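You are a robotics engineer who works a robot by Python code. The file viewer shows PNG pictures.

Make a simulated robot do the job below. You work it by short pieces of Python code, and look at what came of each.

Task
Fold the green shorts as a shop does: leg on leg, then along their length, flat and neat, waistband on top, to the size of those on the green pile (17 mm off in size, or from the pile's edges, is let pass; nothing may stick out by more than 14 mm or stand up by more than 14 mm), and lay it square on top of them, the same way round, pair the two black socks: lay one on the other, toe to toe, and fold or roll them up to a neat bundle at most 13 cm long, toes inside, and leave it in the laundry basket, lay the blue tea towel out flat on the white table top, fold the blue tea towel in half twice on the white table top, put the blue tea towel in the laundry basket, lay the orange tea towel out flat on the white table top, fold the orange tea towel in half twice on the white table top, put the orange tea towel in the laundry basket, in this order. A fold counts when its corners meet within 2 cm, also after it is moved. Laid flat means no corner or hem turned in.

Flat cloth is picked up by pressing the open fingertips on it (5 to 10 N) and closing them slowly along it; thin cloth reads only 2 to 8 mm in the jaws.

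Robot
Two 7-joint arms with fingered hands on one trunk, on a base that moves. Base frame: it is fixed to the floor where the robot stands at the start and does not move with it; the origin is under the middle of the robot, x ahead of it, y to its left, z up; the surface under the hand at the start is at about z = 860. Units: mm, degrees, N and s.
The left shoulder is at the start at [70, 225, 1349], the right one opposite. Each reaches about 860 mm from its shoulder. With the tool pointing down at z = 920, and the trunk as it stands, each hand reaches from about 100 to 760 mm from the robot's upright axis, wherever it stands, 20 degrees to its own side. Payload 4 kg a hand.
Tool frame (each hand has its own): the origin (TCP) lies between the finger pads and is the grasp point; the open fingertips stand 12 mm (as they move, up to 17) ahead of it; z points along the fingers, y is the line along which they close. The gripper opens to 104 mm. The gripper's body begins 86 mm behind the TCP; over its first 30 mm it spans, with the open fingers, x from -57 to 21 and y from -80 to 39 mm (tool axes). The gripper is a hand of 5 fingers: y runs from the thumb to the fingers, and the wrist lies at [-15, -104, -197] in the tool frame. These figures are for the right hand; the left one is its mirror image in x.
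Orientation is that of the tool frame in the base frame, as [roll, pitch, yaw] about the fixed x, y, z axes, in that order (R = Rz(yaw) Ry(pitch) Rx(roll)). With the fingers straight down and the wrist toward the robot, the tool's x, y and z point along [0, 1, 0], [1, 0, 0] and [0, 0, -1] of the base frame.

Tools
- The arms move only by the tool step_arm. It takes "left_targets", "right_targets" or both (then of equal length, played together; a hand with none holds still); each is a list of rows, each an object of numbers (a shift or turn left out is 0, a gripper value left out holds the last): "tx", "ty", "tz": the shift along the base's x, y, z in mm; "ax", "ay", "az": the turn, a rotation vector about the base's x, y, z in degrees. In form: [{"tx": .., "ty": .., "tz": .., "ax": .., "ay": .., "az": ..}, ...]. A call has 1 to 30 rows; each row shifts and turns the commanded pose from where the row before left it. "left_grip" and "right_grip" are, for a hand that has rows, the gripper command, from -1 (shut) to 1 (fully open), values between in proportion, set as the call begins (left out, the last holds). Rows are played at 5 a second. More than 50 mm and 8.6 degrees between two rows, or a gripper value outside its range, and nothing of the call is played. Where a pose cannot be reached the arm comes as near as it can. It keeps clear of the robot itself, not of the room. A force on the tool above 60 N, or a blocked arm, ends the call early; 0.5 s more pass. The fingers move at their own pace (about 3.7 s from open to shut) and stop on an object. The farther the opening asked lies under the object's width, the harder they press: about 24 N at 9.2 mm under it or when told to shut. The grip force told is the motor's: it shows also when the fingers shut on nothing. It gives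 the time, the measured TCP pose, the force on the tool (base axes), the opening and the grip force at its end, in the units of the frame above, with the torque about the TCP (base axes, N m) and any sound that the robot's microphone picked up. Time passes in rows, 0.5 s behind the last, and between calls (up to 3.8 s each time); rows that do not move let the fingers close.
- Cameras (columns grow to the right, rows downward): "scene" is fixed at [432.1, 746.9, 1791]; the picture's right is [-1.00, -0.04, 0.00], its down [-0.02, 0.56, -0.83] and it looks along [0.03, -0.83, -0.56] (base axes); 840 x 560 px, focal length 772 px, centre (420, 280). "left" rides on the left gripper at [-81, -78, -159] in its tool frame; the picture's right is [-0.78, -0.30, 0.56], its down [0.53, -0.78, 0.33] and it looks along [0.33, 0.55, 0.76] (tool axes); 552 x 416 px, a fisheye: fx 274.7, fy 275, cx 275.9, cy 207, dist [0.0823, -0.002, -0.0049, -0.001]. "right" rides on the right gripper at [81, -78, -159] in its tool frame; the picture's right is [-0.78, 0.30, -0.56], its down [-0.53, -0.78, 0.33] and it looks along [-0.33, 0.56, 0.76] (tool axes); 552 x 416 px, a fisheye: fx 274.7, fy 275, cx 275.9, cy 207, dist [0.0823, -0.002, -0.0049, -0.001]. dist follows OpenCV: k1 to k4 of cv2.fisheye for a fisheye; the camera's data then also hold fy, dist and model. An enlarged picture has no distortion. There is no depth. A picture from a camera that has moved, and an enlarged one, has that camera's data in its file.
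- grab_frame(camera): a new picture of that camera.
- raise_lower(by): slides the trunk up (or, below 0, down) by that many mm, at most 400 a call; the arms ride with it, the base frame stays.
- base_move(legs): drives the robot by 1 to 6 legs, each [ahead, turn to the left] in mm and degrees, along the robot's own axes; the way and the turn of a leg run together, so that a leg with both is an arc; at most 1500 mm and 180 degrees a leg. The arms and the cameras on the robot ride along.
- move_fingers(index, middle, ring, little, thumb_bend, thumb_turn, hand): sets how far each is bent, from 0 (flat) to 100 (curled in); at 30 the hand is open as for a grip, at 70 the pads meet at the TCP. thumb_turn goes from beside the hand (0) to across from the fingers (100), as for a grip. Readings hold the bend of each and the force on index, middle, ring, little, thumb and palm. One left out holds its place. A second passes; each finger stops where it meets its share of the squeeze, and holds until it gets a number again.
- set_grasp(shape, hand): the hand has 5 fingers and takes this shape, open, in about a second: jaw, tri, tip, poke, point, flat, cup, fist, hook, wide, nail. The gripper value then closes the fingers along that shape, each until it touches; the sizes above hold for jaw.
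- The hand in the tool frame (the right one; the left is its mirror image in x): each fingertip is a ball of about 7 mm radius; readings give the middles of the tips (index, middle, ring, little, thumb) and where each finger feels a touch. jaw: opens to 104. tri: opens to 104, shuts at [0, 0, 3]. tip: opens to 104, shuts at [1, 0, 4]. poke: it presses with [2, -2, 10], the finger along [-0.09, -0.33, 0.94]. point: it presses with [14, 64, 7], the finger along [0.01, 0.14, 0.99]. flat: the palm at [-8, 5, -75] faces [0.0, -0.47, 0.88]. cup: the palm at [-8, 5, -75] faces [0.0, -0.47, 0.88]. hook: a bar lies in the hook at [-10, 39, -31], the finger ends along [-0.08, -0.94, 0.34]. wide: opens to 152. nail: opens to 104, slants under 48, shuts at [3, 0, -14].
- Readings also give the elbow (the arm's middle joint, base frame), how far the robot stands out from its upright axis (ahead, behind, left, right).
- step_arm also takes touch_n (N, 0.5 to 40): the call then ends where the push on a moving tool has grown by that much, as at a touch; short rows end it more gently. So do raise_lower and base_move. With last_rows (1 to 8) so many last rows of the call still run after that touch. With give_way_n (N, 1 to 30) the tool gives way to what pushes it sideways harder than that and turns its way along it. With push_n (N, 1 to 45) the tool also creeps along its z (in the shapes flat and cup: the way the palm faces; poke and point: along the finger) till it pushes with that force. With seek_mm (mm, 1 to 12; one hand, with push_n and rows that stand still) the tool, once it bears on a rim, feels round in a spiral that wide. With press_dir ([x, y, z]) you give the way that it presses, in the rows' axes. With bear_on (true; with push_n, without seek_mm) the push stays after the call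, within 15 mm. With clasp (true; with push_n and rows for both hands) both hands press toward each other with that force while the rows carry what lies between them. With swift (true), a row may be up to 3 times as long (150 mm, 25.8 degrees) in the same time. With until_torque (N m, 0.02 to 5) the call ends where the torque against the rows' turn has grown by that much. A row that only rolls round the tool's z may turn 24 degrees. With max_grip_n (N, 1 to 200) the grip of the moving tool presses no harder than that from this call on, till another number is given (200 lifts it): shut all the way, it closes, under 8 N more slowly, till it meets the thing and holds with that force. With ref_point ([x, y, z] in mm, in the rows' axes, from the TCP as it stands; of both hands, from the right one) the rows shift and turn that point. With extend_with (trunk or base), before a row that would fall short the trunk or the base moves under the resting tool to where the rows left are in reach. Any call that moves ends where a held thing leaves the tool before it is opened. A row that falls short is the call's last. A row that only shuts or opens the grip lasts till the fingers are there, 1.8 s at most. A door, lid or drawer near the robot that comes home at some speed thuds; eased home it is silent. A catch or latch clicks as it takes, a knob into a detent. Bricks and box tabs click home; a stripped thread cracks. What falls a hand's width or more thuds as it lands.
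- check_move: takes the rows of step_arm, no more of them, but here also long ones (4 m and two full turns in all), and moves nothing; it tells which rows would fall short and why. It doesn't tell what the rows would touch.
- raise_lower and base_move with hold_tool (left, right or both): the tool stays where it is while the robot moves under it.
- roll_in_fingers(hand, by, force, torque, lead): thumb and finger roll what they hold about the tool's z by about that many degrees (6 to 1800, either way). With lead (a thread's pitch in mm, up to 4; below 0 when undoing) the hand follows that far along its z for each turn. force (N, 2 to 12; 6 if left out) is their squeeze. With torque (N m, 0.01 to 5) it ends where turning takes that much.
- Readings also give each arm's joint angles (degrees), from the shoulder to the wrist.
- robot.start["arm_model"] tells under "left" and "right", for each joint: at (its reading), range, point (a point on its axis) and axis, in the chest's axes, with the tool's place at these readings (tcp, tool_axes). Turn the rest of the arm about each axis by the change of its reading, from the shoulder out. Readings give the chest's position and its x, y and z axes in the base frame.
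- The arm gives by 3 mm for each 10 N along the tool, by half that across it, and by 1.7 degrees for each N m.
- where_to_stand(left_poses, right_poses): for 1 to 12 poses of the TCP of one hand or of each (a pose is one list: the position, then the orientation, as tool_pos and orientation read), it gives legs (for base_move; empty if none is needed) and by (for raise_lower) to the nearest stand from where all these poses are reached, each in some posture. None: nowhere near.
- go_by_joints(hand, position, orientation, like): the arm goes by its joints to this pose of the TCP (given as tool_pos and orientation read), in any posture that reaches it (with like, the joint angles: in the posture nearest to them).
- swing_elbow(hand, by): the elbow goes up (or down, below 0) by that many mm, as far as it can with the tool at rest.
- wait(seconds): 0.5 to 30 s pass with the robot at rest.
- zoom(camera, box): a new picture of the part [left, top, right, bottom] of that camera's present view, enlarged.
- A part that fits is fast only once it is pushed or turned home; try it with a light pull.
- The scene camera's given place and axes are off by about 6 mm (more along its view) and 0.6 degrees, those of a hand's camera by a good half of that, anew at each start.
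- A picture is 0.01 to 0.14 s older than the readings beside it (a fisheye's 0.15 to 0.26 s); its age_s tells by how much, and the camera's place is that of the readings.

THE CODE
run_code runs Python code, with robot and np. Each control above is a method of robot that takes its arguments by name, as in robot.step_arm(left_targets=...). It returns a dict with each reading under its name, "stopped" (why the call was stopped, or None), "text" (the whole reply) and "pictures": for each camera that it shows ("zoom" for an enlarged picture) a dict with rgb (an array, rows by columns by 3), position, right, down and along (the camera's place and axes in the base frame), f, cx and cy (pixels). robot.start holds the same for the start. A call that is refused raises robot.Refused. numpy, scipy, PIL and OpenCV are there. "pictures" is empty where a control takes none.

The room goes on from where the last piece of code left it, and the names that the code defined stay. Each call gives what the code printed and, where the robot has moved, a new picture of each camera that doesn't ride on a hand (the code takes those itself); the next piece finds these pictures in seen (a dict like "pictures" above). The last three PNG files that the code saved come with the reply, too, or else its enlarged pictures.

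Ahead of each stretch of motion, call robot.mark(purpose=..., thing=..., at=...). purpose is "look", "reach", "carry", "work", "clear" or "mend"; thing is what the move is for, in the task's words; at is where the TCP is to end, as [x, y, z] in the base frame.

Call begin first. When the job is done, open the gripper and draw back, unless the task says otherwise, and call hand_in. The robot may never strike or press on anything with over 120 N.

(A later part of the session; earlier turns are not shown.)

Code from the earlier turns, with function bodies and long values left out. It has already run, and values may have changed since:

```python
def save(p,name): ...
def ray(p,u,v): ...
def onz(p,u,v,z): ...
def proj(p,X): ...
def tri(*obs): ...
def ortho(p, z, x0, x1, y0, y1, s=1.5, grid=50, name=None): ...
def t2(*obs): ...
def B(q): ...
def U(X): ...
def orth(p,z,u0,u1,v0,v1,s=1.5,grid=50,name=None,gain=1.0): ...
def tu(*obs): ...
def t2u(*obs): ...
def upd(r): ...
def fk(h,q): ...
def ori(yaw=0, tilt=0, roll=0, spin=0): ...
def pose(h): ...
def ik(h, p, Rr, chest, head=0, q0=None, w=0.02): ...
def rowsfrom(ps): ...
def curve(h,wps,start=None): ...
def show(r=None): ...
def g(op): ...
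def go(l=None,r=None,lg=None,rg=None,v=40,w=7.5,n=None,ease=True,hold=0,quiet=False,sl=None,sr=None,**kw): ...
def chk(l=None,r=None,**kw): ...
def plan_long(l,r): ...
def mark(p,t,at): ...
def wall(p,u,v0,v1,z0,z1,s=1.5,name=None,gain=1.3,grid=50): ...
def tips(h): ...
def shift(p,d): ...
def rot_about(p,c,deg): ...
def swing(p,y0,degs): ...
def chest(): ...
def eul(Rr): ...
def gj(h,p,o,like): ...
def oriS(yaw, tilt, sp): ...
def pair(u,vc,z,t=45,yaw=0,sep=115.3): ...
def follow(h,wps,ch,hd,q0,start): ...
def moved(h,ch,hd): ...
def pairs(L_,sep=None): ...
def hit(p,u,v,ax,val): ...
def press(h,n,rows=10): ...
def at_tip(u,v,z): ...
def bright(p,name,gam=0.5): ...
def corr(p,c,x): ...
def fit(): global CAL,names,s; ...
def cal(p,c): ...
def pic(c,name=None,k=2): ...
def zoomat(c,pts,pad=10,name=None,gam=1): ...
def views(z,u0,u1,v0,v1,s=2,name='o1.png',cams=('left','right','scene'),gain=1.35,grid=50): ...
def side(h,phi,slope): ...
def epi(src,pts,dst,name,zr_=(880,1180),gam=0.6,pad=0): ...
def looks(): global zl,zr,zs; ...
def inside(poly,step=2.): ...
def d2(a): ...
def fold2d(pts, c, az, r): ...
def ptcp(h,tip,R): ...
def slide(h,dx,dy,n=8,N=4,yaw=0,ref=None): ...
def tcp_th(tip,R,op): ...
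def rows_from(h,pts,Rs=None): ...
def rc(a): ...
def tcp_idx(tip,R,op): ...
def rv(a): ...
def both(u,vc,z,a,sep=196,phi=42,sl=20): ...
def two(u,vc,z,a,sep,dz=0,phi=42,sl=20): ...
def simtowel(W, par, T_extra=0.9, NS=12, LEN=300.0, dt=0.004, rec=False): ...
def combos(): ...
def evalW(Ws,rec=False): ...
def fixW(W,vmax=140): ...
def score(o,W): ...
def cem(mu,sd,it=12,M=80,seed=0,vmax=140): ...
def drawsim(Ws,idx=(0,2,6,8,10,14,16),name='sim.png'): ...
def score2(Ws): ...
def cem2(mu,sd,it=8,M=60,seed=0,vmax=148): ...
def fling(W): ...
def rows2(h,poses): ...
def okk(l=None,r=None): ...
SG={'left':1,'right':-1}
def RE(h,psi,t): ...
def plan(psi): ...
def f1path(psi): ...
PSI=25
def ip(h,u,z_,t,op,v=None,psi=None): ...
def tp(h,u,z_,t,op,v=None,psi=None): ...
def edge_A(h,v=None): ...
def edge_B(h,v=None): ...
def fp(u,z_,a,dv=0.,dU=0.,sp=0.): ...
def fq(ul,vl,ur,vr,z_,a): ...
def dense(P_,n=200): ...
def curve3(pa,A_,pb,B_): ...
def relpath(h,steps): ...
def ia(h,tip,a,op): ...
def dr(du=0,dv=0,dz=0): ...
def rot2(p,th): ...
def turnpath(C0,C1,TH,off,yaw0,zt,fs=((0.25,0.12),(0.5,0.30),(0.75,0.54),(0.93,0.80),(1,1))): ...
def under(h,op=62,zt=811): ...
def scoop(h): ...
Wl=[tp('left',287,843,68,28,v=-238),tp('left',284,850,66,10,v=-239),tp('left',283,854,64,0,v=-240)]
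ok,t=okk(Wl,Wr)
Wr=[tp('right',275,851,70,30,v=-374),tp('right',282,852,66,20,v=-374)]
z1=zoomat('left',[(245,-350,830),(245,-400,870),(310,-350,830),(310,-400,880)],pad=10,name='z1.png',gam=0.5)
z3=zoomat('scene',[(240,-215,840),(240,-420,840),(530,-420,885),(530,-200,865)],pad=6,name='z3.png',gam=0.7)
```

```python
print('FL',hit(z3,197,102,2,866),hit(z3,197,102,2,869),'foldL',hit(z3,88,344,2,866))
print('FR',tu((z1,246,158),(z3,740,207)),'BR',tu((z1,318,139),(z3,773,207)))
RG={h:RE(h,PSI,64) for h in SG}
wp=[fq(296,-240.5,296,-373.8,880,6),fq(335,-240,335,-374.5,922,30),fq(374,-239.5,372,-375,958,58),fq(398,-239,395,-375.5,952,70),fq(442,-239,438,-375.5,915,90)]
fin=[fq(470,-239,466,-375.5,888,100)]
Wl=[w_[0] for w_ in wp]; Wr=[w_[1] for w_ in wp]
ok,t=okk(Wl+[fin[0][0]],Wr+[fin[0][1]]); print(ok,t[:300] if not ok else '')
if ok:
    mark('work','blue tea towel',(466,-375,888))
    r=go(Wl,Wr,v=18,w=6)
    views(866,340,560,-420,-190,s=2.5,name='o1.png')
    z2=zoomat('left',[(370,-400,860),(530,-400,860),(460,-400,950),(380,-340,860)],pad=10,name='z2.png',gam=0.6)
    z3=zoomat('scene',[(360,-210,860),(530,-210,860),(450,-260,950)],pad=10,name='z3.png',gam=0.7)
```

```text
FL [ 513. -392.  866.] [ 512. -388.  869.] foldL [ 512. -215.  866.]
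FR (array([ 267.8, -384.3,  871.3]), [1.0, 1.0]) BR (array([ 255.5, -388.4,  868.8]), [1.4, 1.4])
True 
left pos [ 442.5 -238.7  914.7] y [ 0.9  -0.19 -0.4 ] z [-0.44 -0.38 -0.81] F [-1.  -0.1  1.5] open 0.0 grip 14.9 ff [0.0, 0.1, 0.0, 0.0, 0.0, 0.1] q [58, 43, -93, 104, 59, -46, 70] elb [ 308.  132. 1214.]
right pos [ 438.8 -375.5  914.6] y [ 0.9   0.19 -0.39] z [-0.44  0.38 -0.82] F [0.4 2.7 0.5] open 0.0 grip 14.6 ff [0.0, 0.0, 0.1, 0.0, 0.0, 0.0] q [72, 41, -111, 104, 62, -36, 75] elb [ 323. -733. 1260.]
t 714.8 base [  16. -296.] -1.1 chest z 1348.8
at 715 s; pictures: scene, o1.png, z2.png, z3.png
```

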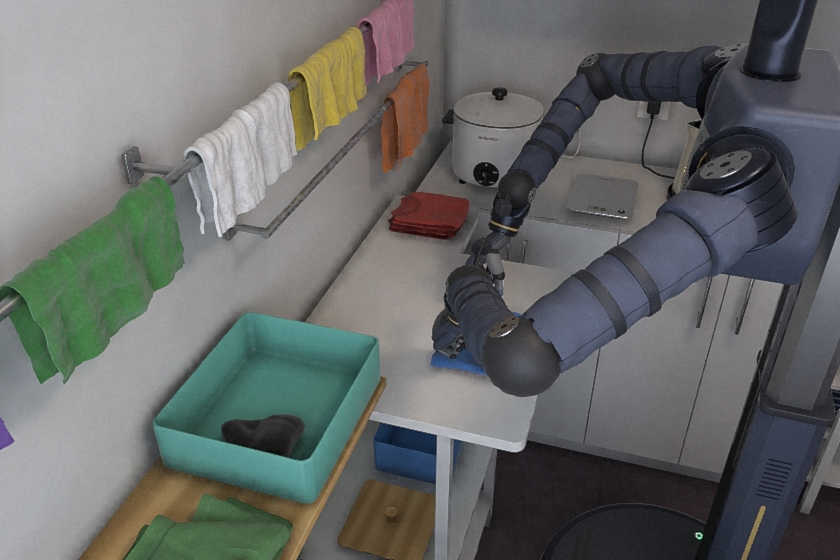

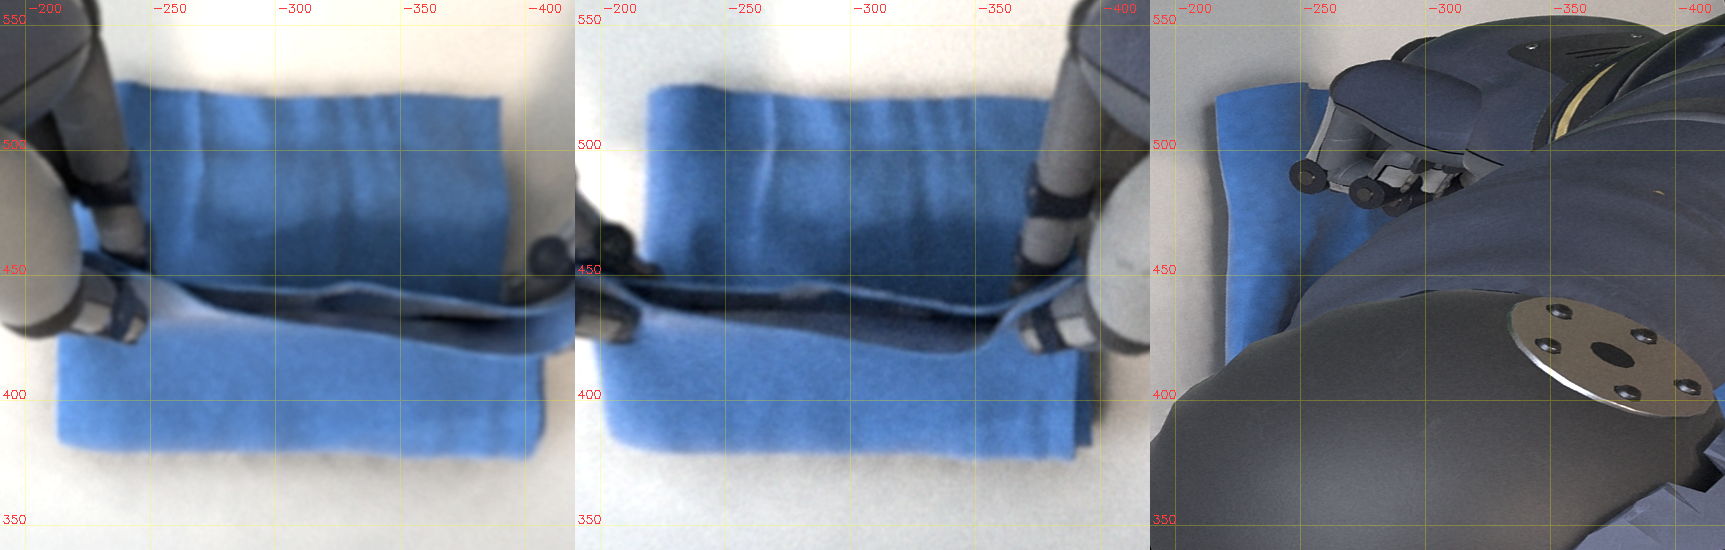

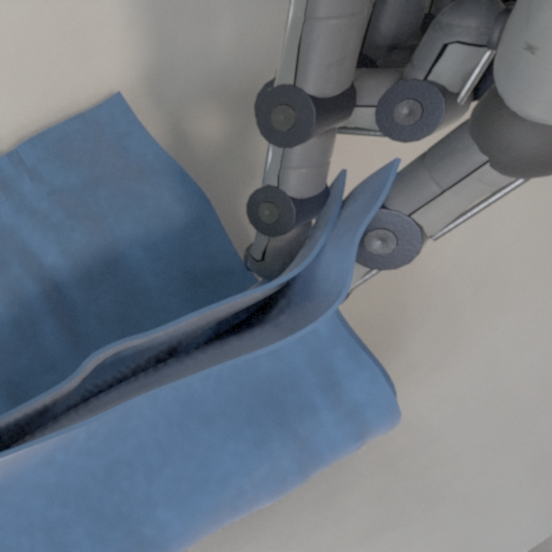

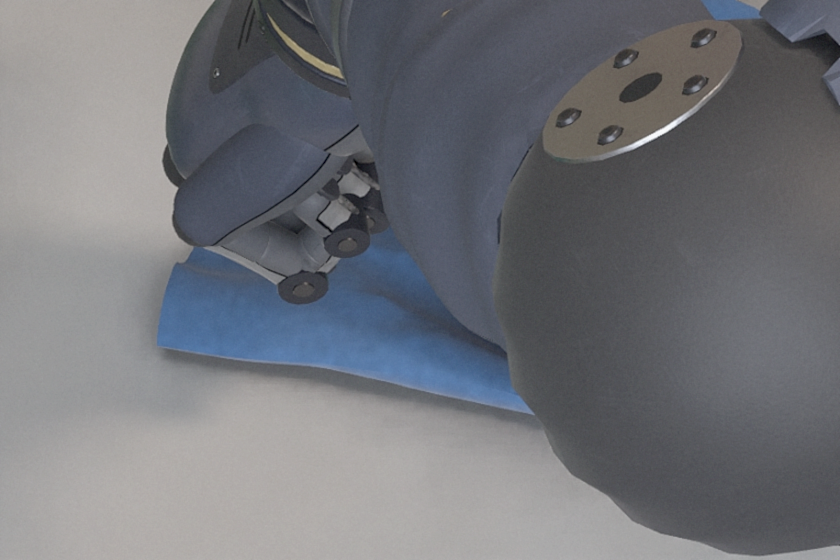

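```python
wp=[fq(468,-240,464,-375.5,909,96)]
r=go([wp[0][0]],[wp[0][1]],n=3,ease=False)
views(866,340,560,-420,-190,s=2.5,name='o1.png',cams=('left','right'))
z2=zoomat('left',[(370,-400,860),(540,-400,860),(480,-400,950),(380,-340,860)],pad=10,name='z2.png',gam=0.6)
z1=zoomat('right',[(370,-210,860),(540,-210,860),(480,-210,950),(380,-270,860)],pad=10,name='z1.png',gam=0.6)
```

```text
left pos [ 467.2 -240.3  908.8] y [ 0.86 -0.18 -0.48] z [-0.52 -0.39 -0.77] F [-1.5  0.2  1.5] open 0.0 grip 15.0 ff [0.1, 0.0, 0.1, 0.0, 0.0, 0.0] q [60, 39, -93, 95, 73, -46, 60] elb [ 322.  114. 1214.]
right pos [ 464. -376.  909.] y [ 0.85  0.18 -0.49] z [-0.52  0.38 -0.77] F [ 1.5  1.8 -0.3] open 0.0 grip 14.9 ff [0.1, 0.1, 0.1, 0.1, 0.0, 0.0] q [73, 37, -112, 94, 82, -36, 61] elb [ 340. -713. 1264.]
t 716.5 base [  16. -296.] -1.1 chest z 1349.5
at 717 s; pictures: scene, o1.png, z2.png, z1.png
```

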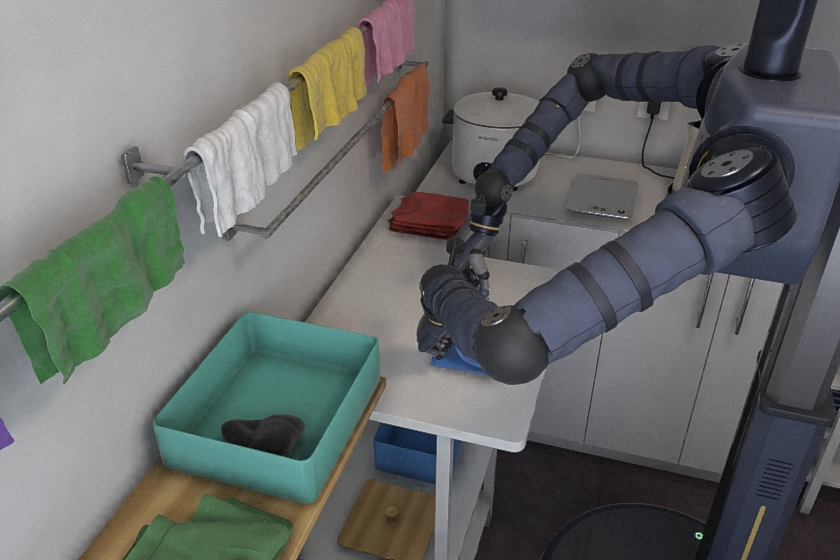

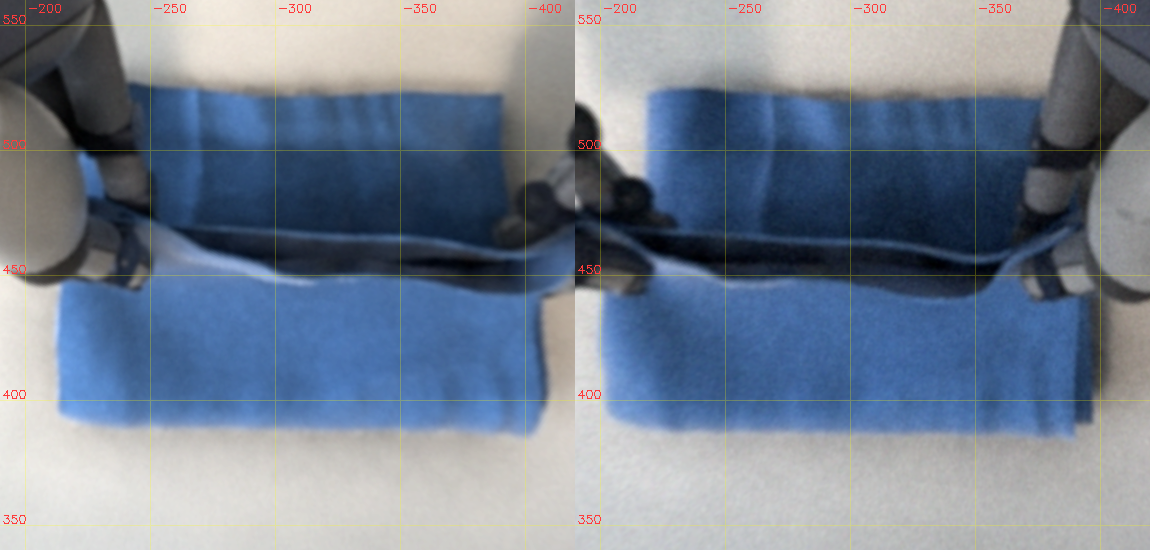

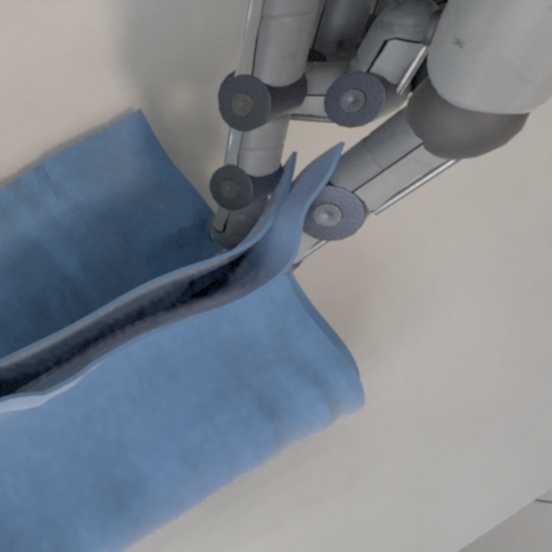

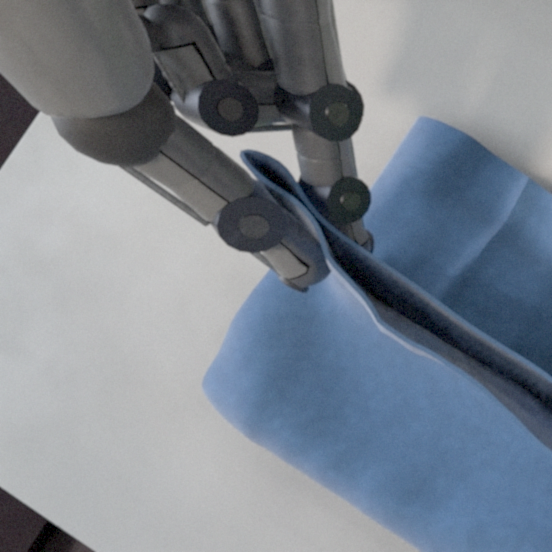

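```python
wp=[fq(489,-240,483,-375.5,891,103)]
ok,t=okk([wp[0][0]],[wp[0][1]]); print(ok)
r=go([wp[0][0]],[wp[0][1]],n=3,ease=False)
views(868,360,560,-420,-190,s=2.5,name='o1.png',cams=('left','right'))
z2=zoomat('left',[(390,-400,860),(540,-400,860),(500,-400,930),(400,-340,860)],pad=8,name='z2.png',gam=0.6)
z1=zoomat('right',[(390,-400,860),(540,-400,860),(500,-400,900),(400,-340,860)],pad=8,name='z1.png',gam=0.6)
```

```text
True
left pos [ 489.2 -240.1  891.5] y [ 0.78 -0.19 -0.59] z [-0.61 -0.38 -0.69] F [-1.9  0.1  0.8] open 0.0 grip 14.7 ff [0.0, 0.0, 0.0, 0.0, 0.0, 0.0] q [60, 33, -92, 81, 87, -51, 48] elb [ 340.   85. 1206.]
right pos [ 483.3 -374.5  890.9] y [ 0.78  0.19 -0.59] z [-0.62  0.38 -0.69] F [1.3 1.9 0.3] open 0.0 grip 15.2 ff [0.0, 0.0, 0.0, 0.1, 0.0, 0.0] q [70, 32, -108, 80, 98, -43, 46] elb [ 349. -688. 1242.]
t 717.8 base [  16. -296.] -1.1 chest z 1348.7
at 718 s; pictures: scene, o1.png, z2.png, z1.png
```

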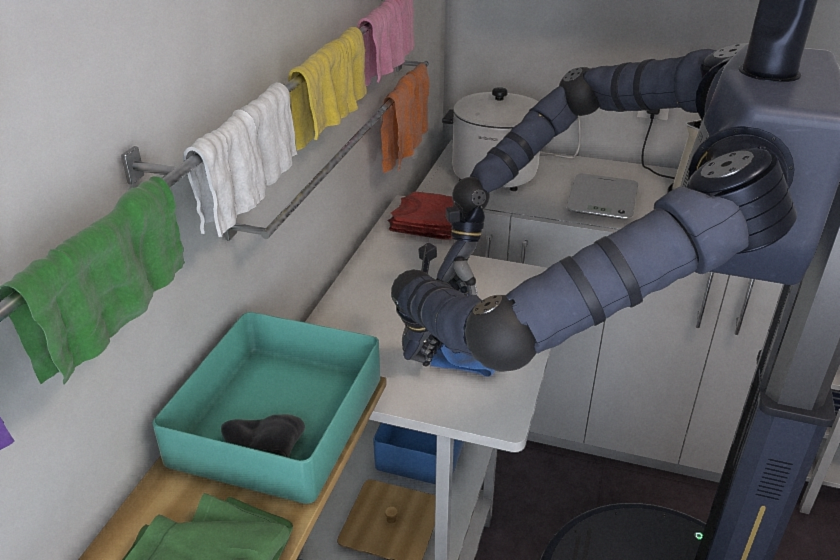

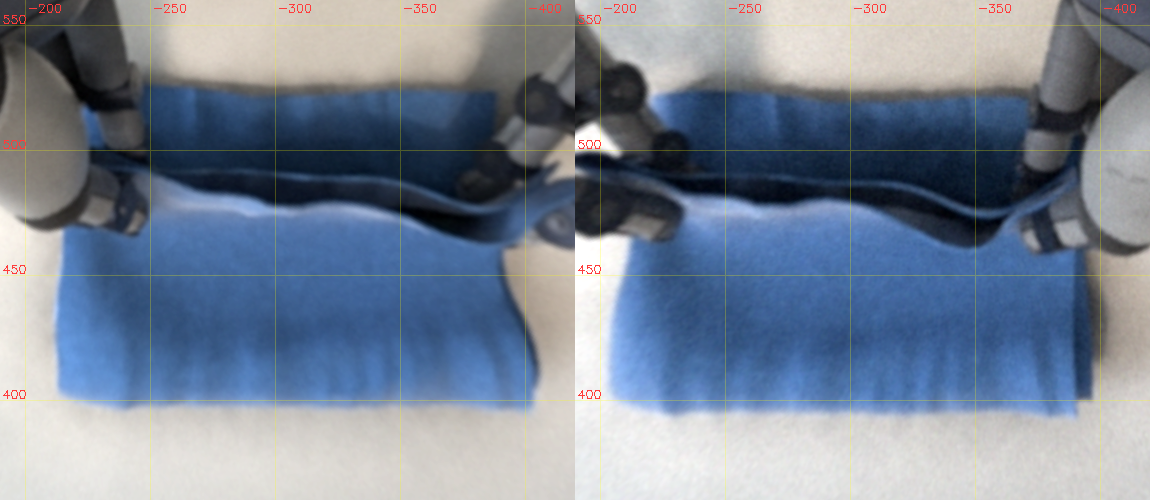

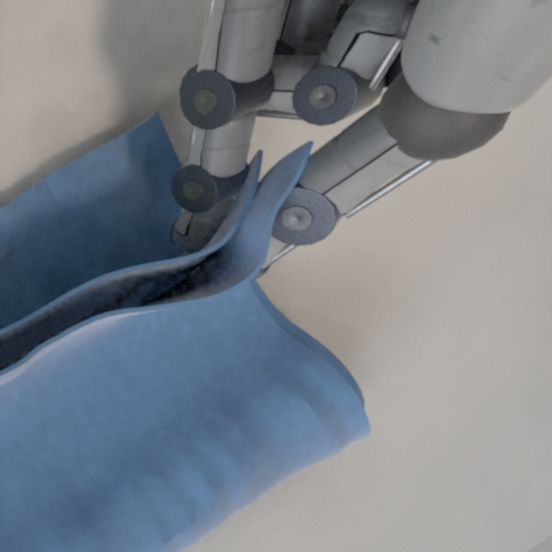

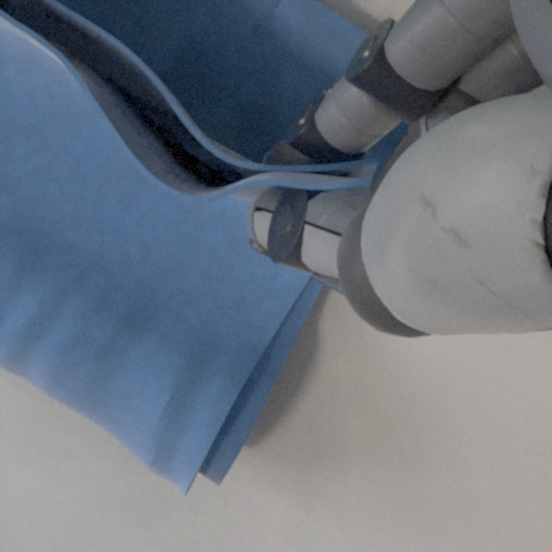

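```python
E=curve3(z2,[(371,431),(362,410),(340,385),(305,357),(275,322),(254,285)],z1,[(186,495),(205,460),(240,390),(280,325),(312,278)])
print(np.round(E)); print(np.cumsum(np.linalg.norm(np.diff(E,axis=0),axis=1)).round())
print('BR',[hit(z2,312,141,1,v).tolist() for v in (-386,-390,-394)],'FR',[hit(z2,261,150,1,v).tolist() for v in (-384,-388)])
print('FL',hit(z2,158,113,2,865),hit(z2,158,113,2,868))
print('inner apex',hit(z1,219,486,2,870),'outer apex',hit(z1,186,495,2,876))
print('edge mid', tu((z2,100,315),(z1,90,100)), tu((z2,95,285),(z1,130,60)))
```

```text
[[ 406. -390.  884.]
 [ 414. -390.  886.]
 [ 422. -389.  883.]
 [ 432. -389.  875.]
 [ 445. -390.  870.]
 [ 458. -391.  868.]]
[ 8. 17. 29. 44. 57.]
BR [[500.0, -386.0, 919.0], [499.0, -390.0, 914.0], [498.0, -394.0, 910.0]] FR [[502.0, -384.0, 905.0], [501.0, -388.0, 900.0]]
FL [ 522. -391.  865.] [ 523. -389.  868.]
inner apex [ 402. -397.  870.] outer apex [ 399. -391.  876.]
edge mid (array([ 480.9, -326.4,  897.2]), [3.2, 3.2]) (array([ 490.8, -329.5,  896. ]), [1.0, 1.0])
at 718 s; pictures: none, as the robot has not moved
```

```python
steps=[(1,0,-2,103,2),(3,0,-4,102,7),(5,2,-5,101,13),(8,8,-5,99,19),(12,18,-5,96,24),(16,30,-4,92,24),(18,44,0,86,24),(16,56,14,78,24),(10,62,36,70,24)]
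Wl=relpath('left',steps); Wr=relpath('right',steps)
ok,t=okk(Wl,Wr); print(ok,t[:300] if not ok else '')
if ok:
    mark('clear','blue tea towel',Wr[-1][0])
    r=upd(robot.step_arm(left_targets=rows2('left',Wl),right_targets=rows2('right',Wr),left_grip=g(24),right_grip=g(24))); show(r)
    views(870,360,560,-420,-190,s=2.5,name='o1.png',cams=('left','right'))
    z2=zoomat('left',[(390,-400,860),(540,-400,860),(520,-400,900),(400,-210,860),(540,-210,880)],pad=8,name='z2.png',gam=0.6)
    z1=zoomat('right',[(390,-400,860),(540,-400,860),(520,-400,900),(400,-300,860),(540,-300,880)],pad=8,name='z1.png',gam=0.6)
```

```text
True 
left pos [ 482.9 -177.2  927.6] y [ 0.98 -0.18 -0.07] z [-0.14 -0.38 -0.91] F [-1.1  0.5  0.4] open 26.1 grip 0.1 ff [0.0, 0.1, 0.1, 0.0, 0.1, 0.1] q [53, 54, -89, 110, 35, -35, 75] elb [ 259.  179. 1223.]
right pos [ 475.2 -438.6  926.7] y [ 0.98  0.18 -0.07] z [-0.14  0.38 -0.91] F [-0.1  2.5  0.7] open 26.2 grip 0.1 ff [0.1, 0.0, 0.1, 0.0, 0.1, 0.1] q [64, 54, -104, 110, 31, -30, 84] elb [ 263. -785. 1254.]
t 721.3 base [  16. -296.] -1.1 chest z 1348.4
at 721 s; pictures: scene, o1.png, z2.png, z1.png
```

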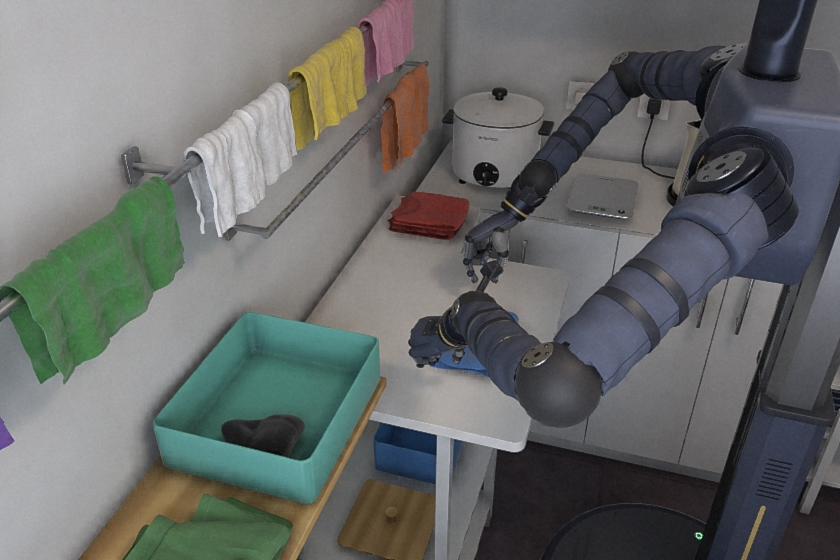

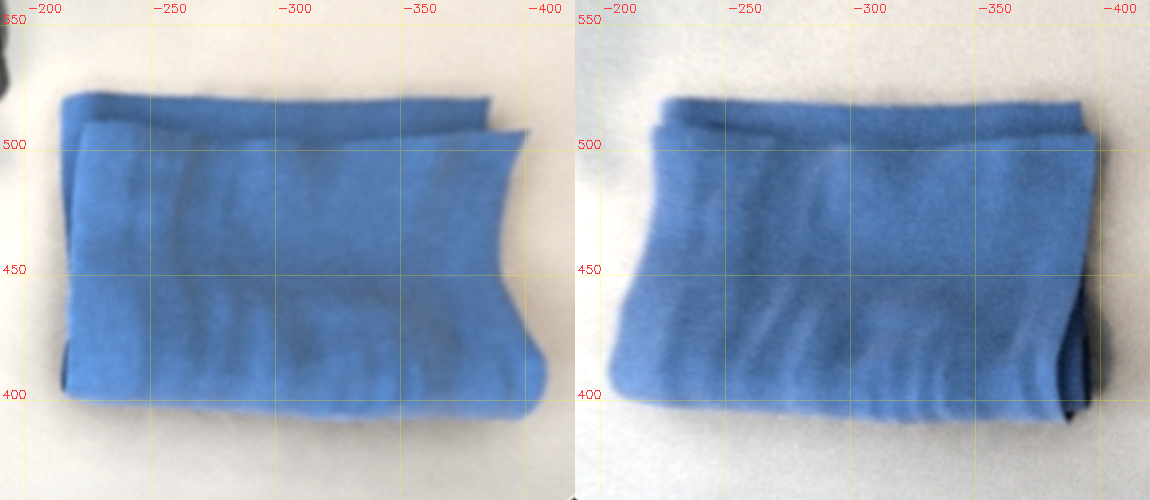

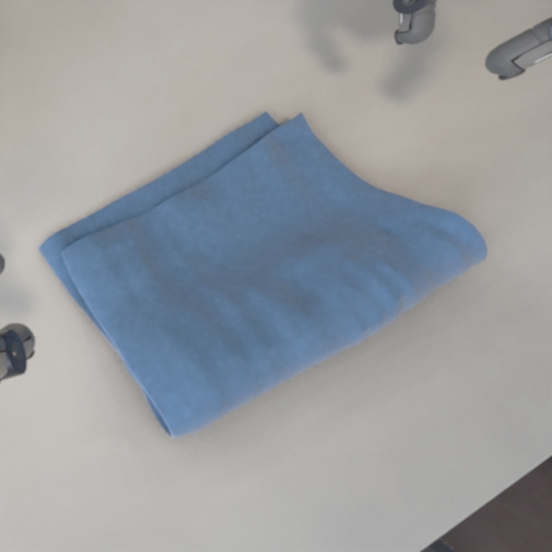

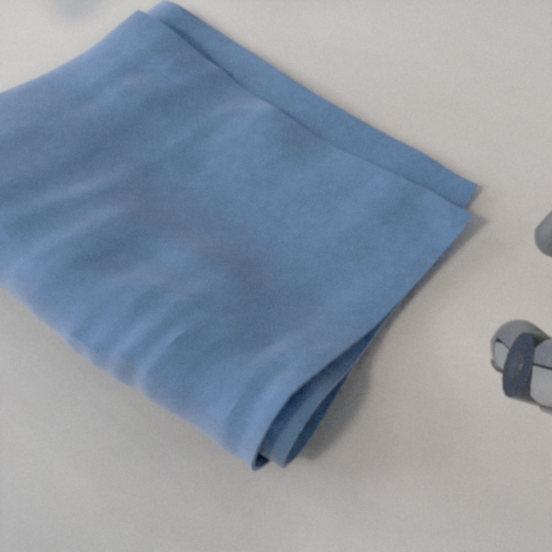

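```python
print('BR',tu((z2,301,112),(z1,473,214)),'FL',tu((z2,266,111),(z1,482,186)))
RG={h:RE(h,PSI,64) for h in SG}
def two_i(u,zl,zr,vl=-256,vr=-364,a=70): return ia('left',(u,vl,zl),a,24),ia('right',(u,vr,zr),a,24)
wp=[(ia('left',(440,-225,920),70,24),ia('right',(437,-395,922),70,24)),two_i(406,903,908),two_i(405,882,886),two_i(414,880,883)]
Wl=[w_[0] for w_ in wp]; Wr=[w_[1] for w_ in wp]
ok,t=okk(Wl,Wr); print(ok,t[:300] if not ok else '')
if ok:
    mark('mend','blue tea towel',Wr[-1][0])
    r=go(Wl[:2],Wr[:2],v=24,quiet=True)
    r=go(Wl[2:],Wr[2:],v=5)
    print(tips('left')[[0]],tips('right')[[0]])
    views(870,360,560,-420,-190,s=2.5,name='o1.png',cams=('left','right'))
    z2=zoomat('left',[(390,-400,860),(540,-400,860),(520,-400,900),(400,-210,860),(540,-210,880)],pad=8,name='z2.png',gam=0.6)
    z1=zoomat('right',[(390,-400,860),(540,-400,860),(520,-400,900),(400,-210,860),(540,-210,880)],pad=8,name='z1.png',gam=0.6)
```

```text
BR (array([ 506.2, -399.5,  872.2]), [0.4, 0.4]) FL (array([ 523.5, -393.6,  862.1]), [0.1, 0.1])
True 
left pos [ 396.6 -250.9  884.6] y [ 0.98 -0.18 -0.07] z [-0.13 -0.37 -0.92] F [-0.7 -0.1  1. ] open 26.1 grip 0.1 ff [0.0, 0.1, 0.1, 0.0, 0.0, 0.0] q [38, 46, -87, 116, 10, -48, 90] elb [ 243.  143. 1155.]
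right pos [ 396.6 -368.9  888.3] y [ 0.98  0.18 -0.06] z [-0.13  0.38 -0.92] F [-0.   1.1  0.7] open 26.2 grip 0.0 ff [0.0, 0.0, 0.0, 0.0, 0.0, 0.0] q [48, 47, -99, 116, 9, -44, 97] elb [ 254. -756. 1186.]
t 725.8 base [  16. -296.] -1.1 chest z 1349.3
[[ 414.6 -256.1  879.4]] [[ 414.9 -363.4  883.4]]
at 726 s; pictures: scene, o1.png, z2.png, z1.png
```

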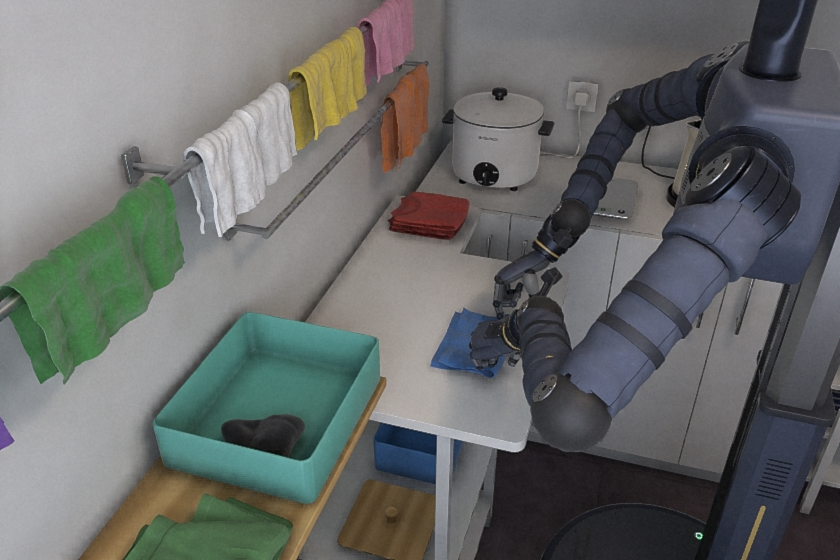

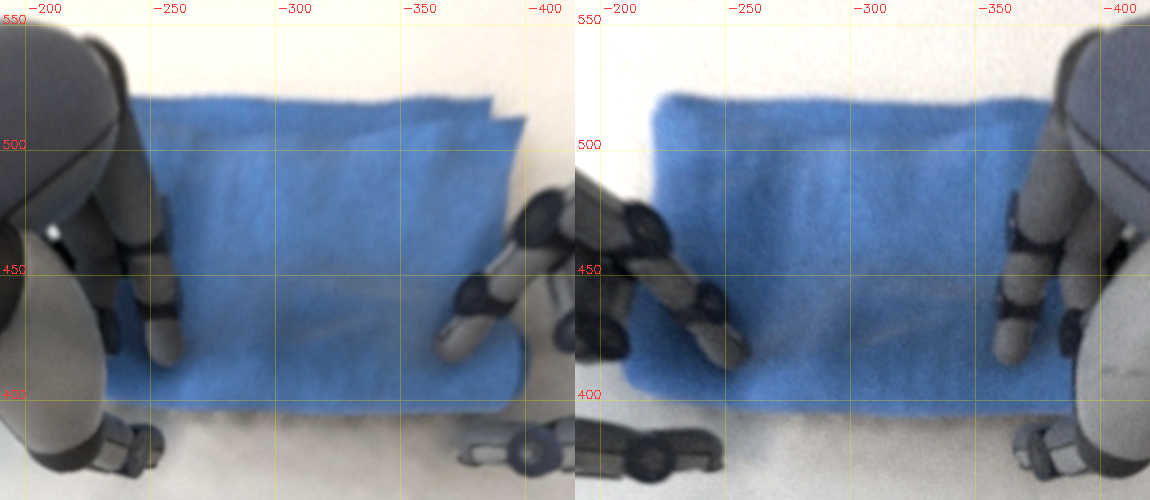

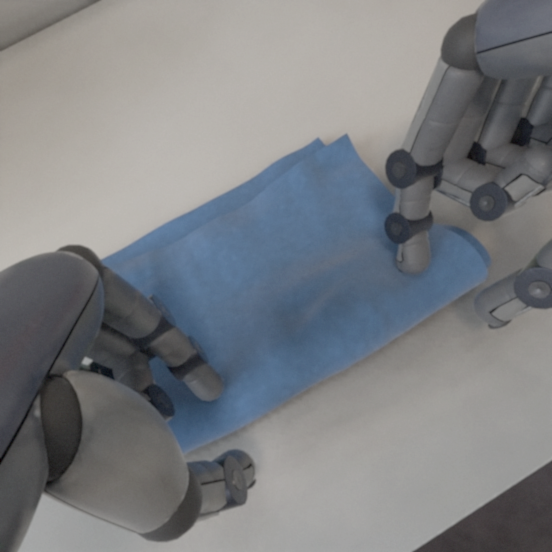

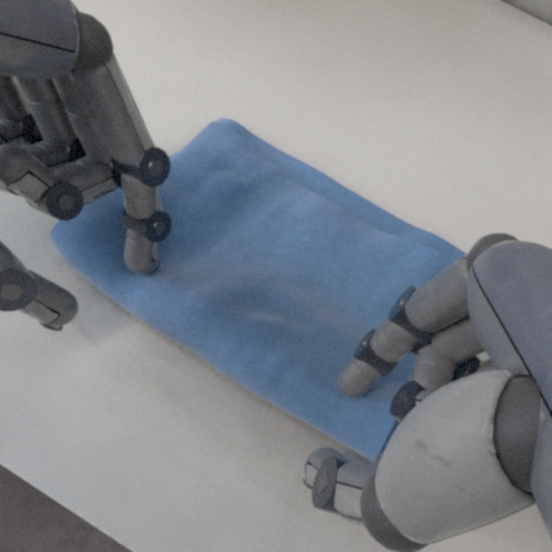

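```python
wp=[(ia('left',(415,-256,877),70,24),ia('right',(418,-364,879),70,24)),(ia('left',(416,-256,875),70,24),ia('right',(424,-364,877),70,24))]
r=go([w_[0] for w_ in wp],[w_[1] for w_ in wp],n=3,ease=False)
print(tips('left')[[0]],tips('right')[[0]])
views(868,360,560,-420,-190,s=2.5,name='o1.png',cams=('left','right'))
z2=zoomat('left',[(480,-370,860),(540,-370,860),(540,-410,880),(400,-410,880)],pad=8,name='z2.png',gam=0.6)
```

```text
left pos [ 398.3 -250.6  880.3] y [ 0.98 -0.18 -0.06] z [-0.13 -0.38 -0.91] F [-1.2  0.1  2.7] open 26.1 grip 0.0 ff [0.0, 0.1, 0.1, 0.1, 0.0, 0.0] q [37, 46, -87, 115, 9, -46, 90] elb [ 241.  142. 1154.]
right pos [ 406.  -369.2  881.9] y [ 0.98  0.18 -0.07] z [-0.13  0.38 -0.92] F [0.9 1.6 1.3] open 26.2 grip 0.1 ff [0.1, 0.1, 0.0, 0.1, 0.1, 0.0] q [48, 46, -99, 114, 10, -42, 97] elb [ 257. -753. 1185.]
t 726.9 base [  16. -296.] -1.1 chest z 1349.2
[[ 416.3 -255.8  875.2]] [[ 424.4 -363.7  876.9]]
at 727 s; pictures: scene, o1.png, z2.png
```

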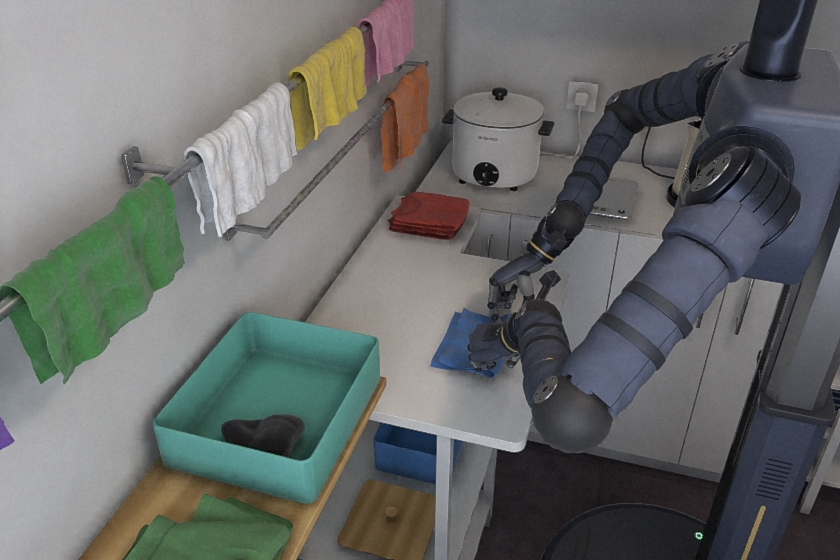

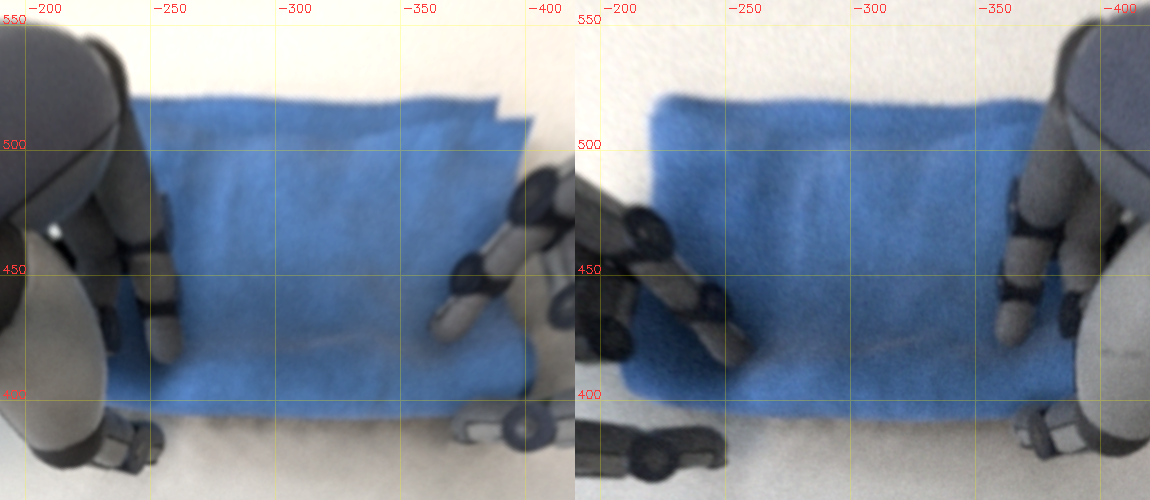

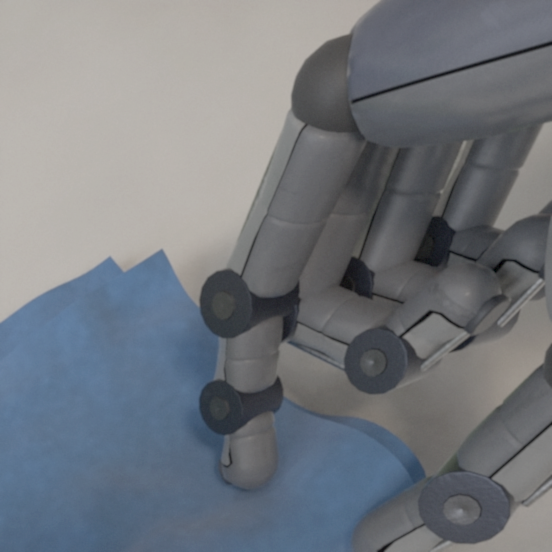

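```python
Wr=[ia('right',(418,-368,893),70,24),ia('right',(402,-379,902),70,24),ia('right',(398,-380,893),70,24),ia('right',(408,-380,882),70,24),ia('right',(413,-380,873),70,24)]
r=go(None,Wr,v=9,hold=1)
print(tips('right')[[0]])
views(868,360,560,-420,-190,s=2.5,name='o1.png',cams=('left','right'))
z2=zoomat('left',[(480,-370,860),(540,-370,860),(540,-410,880),(400,-410,880)],pad=8,name='z2.png',gam=0.6)
```

```text
left pos [ 398.  -250.8  880.1] y [ 0.98 -0.18 -0.06] z [-0.13 -0.38 -0.91] F [-1.2  0.4  2.7] open 26.1 grip 0.0 ff [0.1, 0.1, 0.0, 0.0, 0.0, 0.0] q [37, 46, -87, 115, 9, -46, 90] elb [ 242.  143. 1153.]
right pos [ 395.5 -384.1  877.9] y [ 0.98  0.19 -0.07] z [-0.14  0.38 -0.91] F [0.9 1.8 2.3] open 26.2 grip 0.1 ff [0.0, 0.0, 0.0, 0.0, 0.1, 0.0] q [47, 49, -99, 115, 8, -39, 97] elb [ 245. -765. 1189.]
t 729.2 base [  16. -296.] -1.1 chest z 1348.1
[[ 413.8 -378.4  872.9]]
at 729 s; pictures: scene, o1.png, z2.png
```

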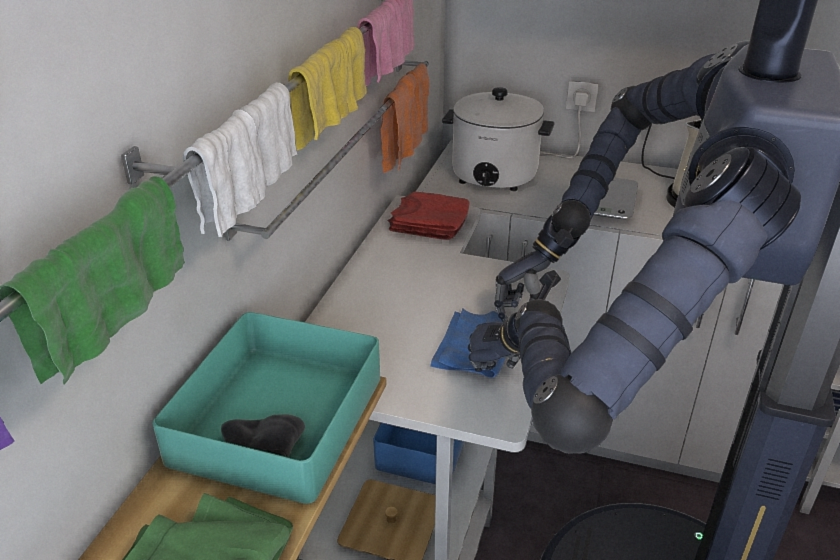

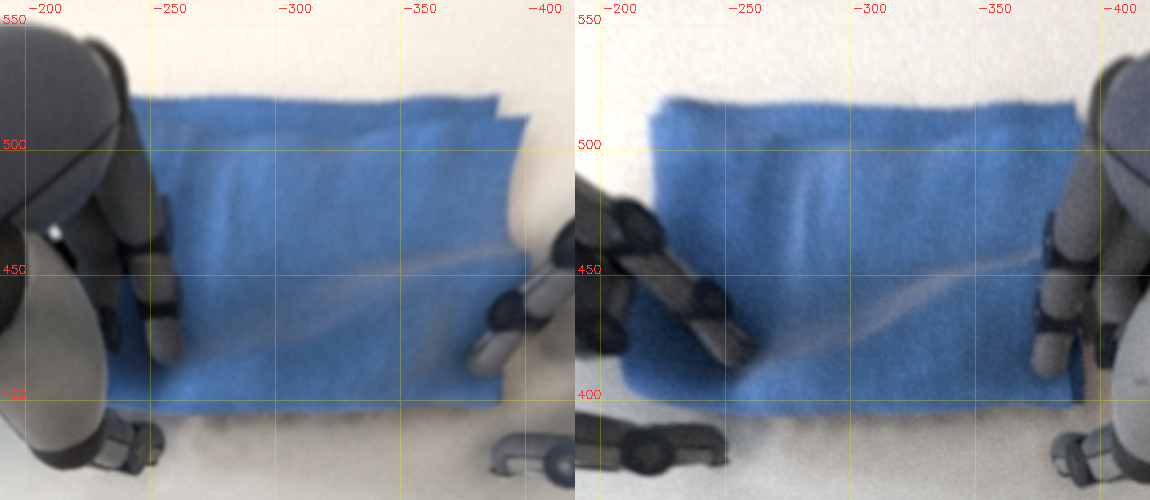

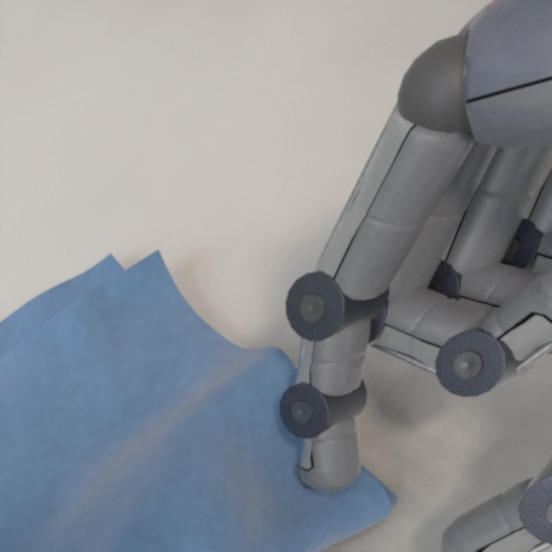

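```python
Wr=[ia('right',(420,-380,874.5),76,24),ia('right',(445,-380,875),86,24),ia('right',(495,-380,875),90,24),ia('right',(503,-384,890),86,24),ia('right',(500,-420,915),76,24)]
mark('mend','blue tea towel',Wr[2][0])
r=go(None,Wr,v=11,w=5)
views(868,360,560,-420,-190,s=2.5,name='o1.png',cams=('left','right'))
z2=zoomat('left',[(480,-370,860),(540,-370,860),(540,-410,880),(390,-410,880)],pad=8,name='z2.png',gam=0.6)
z1=zoomat('right',[(390,-400,860),(540,-400,860),(520,-410,880),(400,-340,860),(540,-340,880)],pad=8,name='z1.png',gam=0.6)
```

```text
left pos [ 398.3 -250.6  879.9] y [ 0.98 -0.19 -0.06] z [-0.13 -0.38 -0.92] F [0.1 0.7 1.6] open 26.1 grip 0.0 ff [0.0, 0.1, 0.0, 0.0, 0.1, 0.0] q [37, 45, -87, 115, 9, -46, 90] elb [ 241.  142. 1153.]
right pos [ 482.6 -425.7  921.3] y [ 0.97  0.18 -0.17] z [-0.22  0.38 -0.9 ] F [0.2 2.1 0.8] open 26.2 grip 0.1 ff [0.0, 0.1, 0.0, 0.0, 0.0, 0.0] q [70, 49, -110, 105, 44, -30, 79] elb [ 292. -766. 1265.]
t 732.7 base [  16. -296.] -1.1 chest z 1349.3
at 733 s; pictures: scene, o1.png, z2.png, z1.png
```

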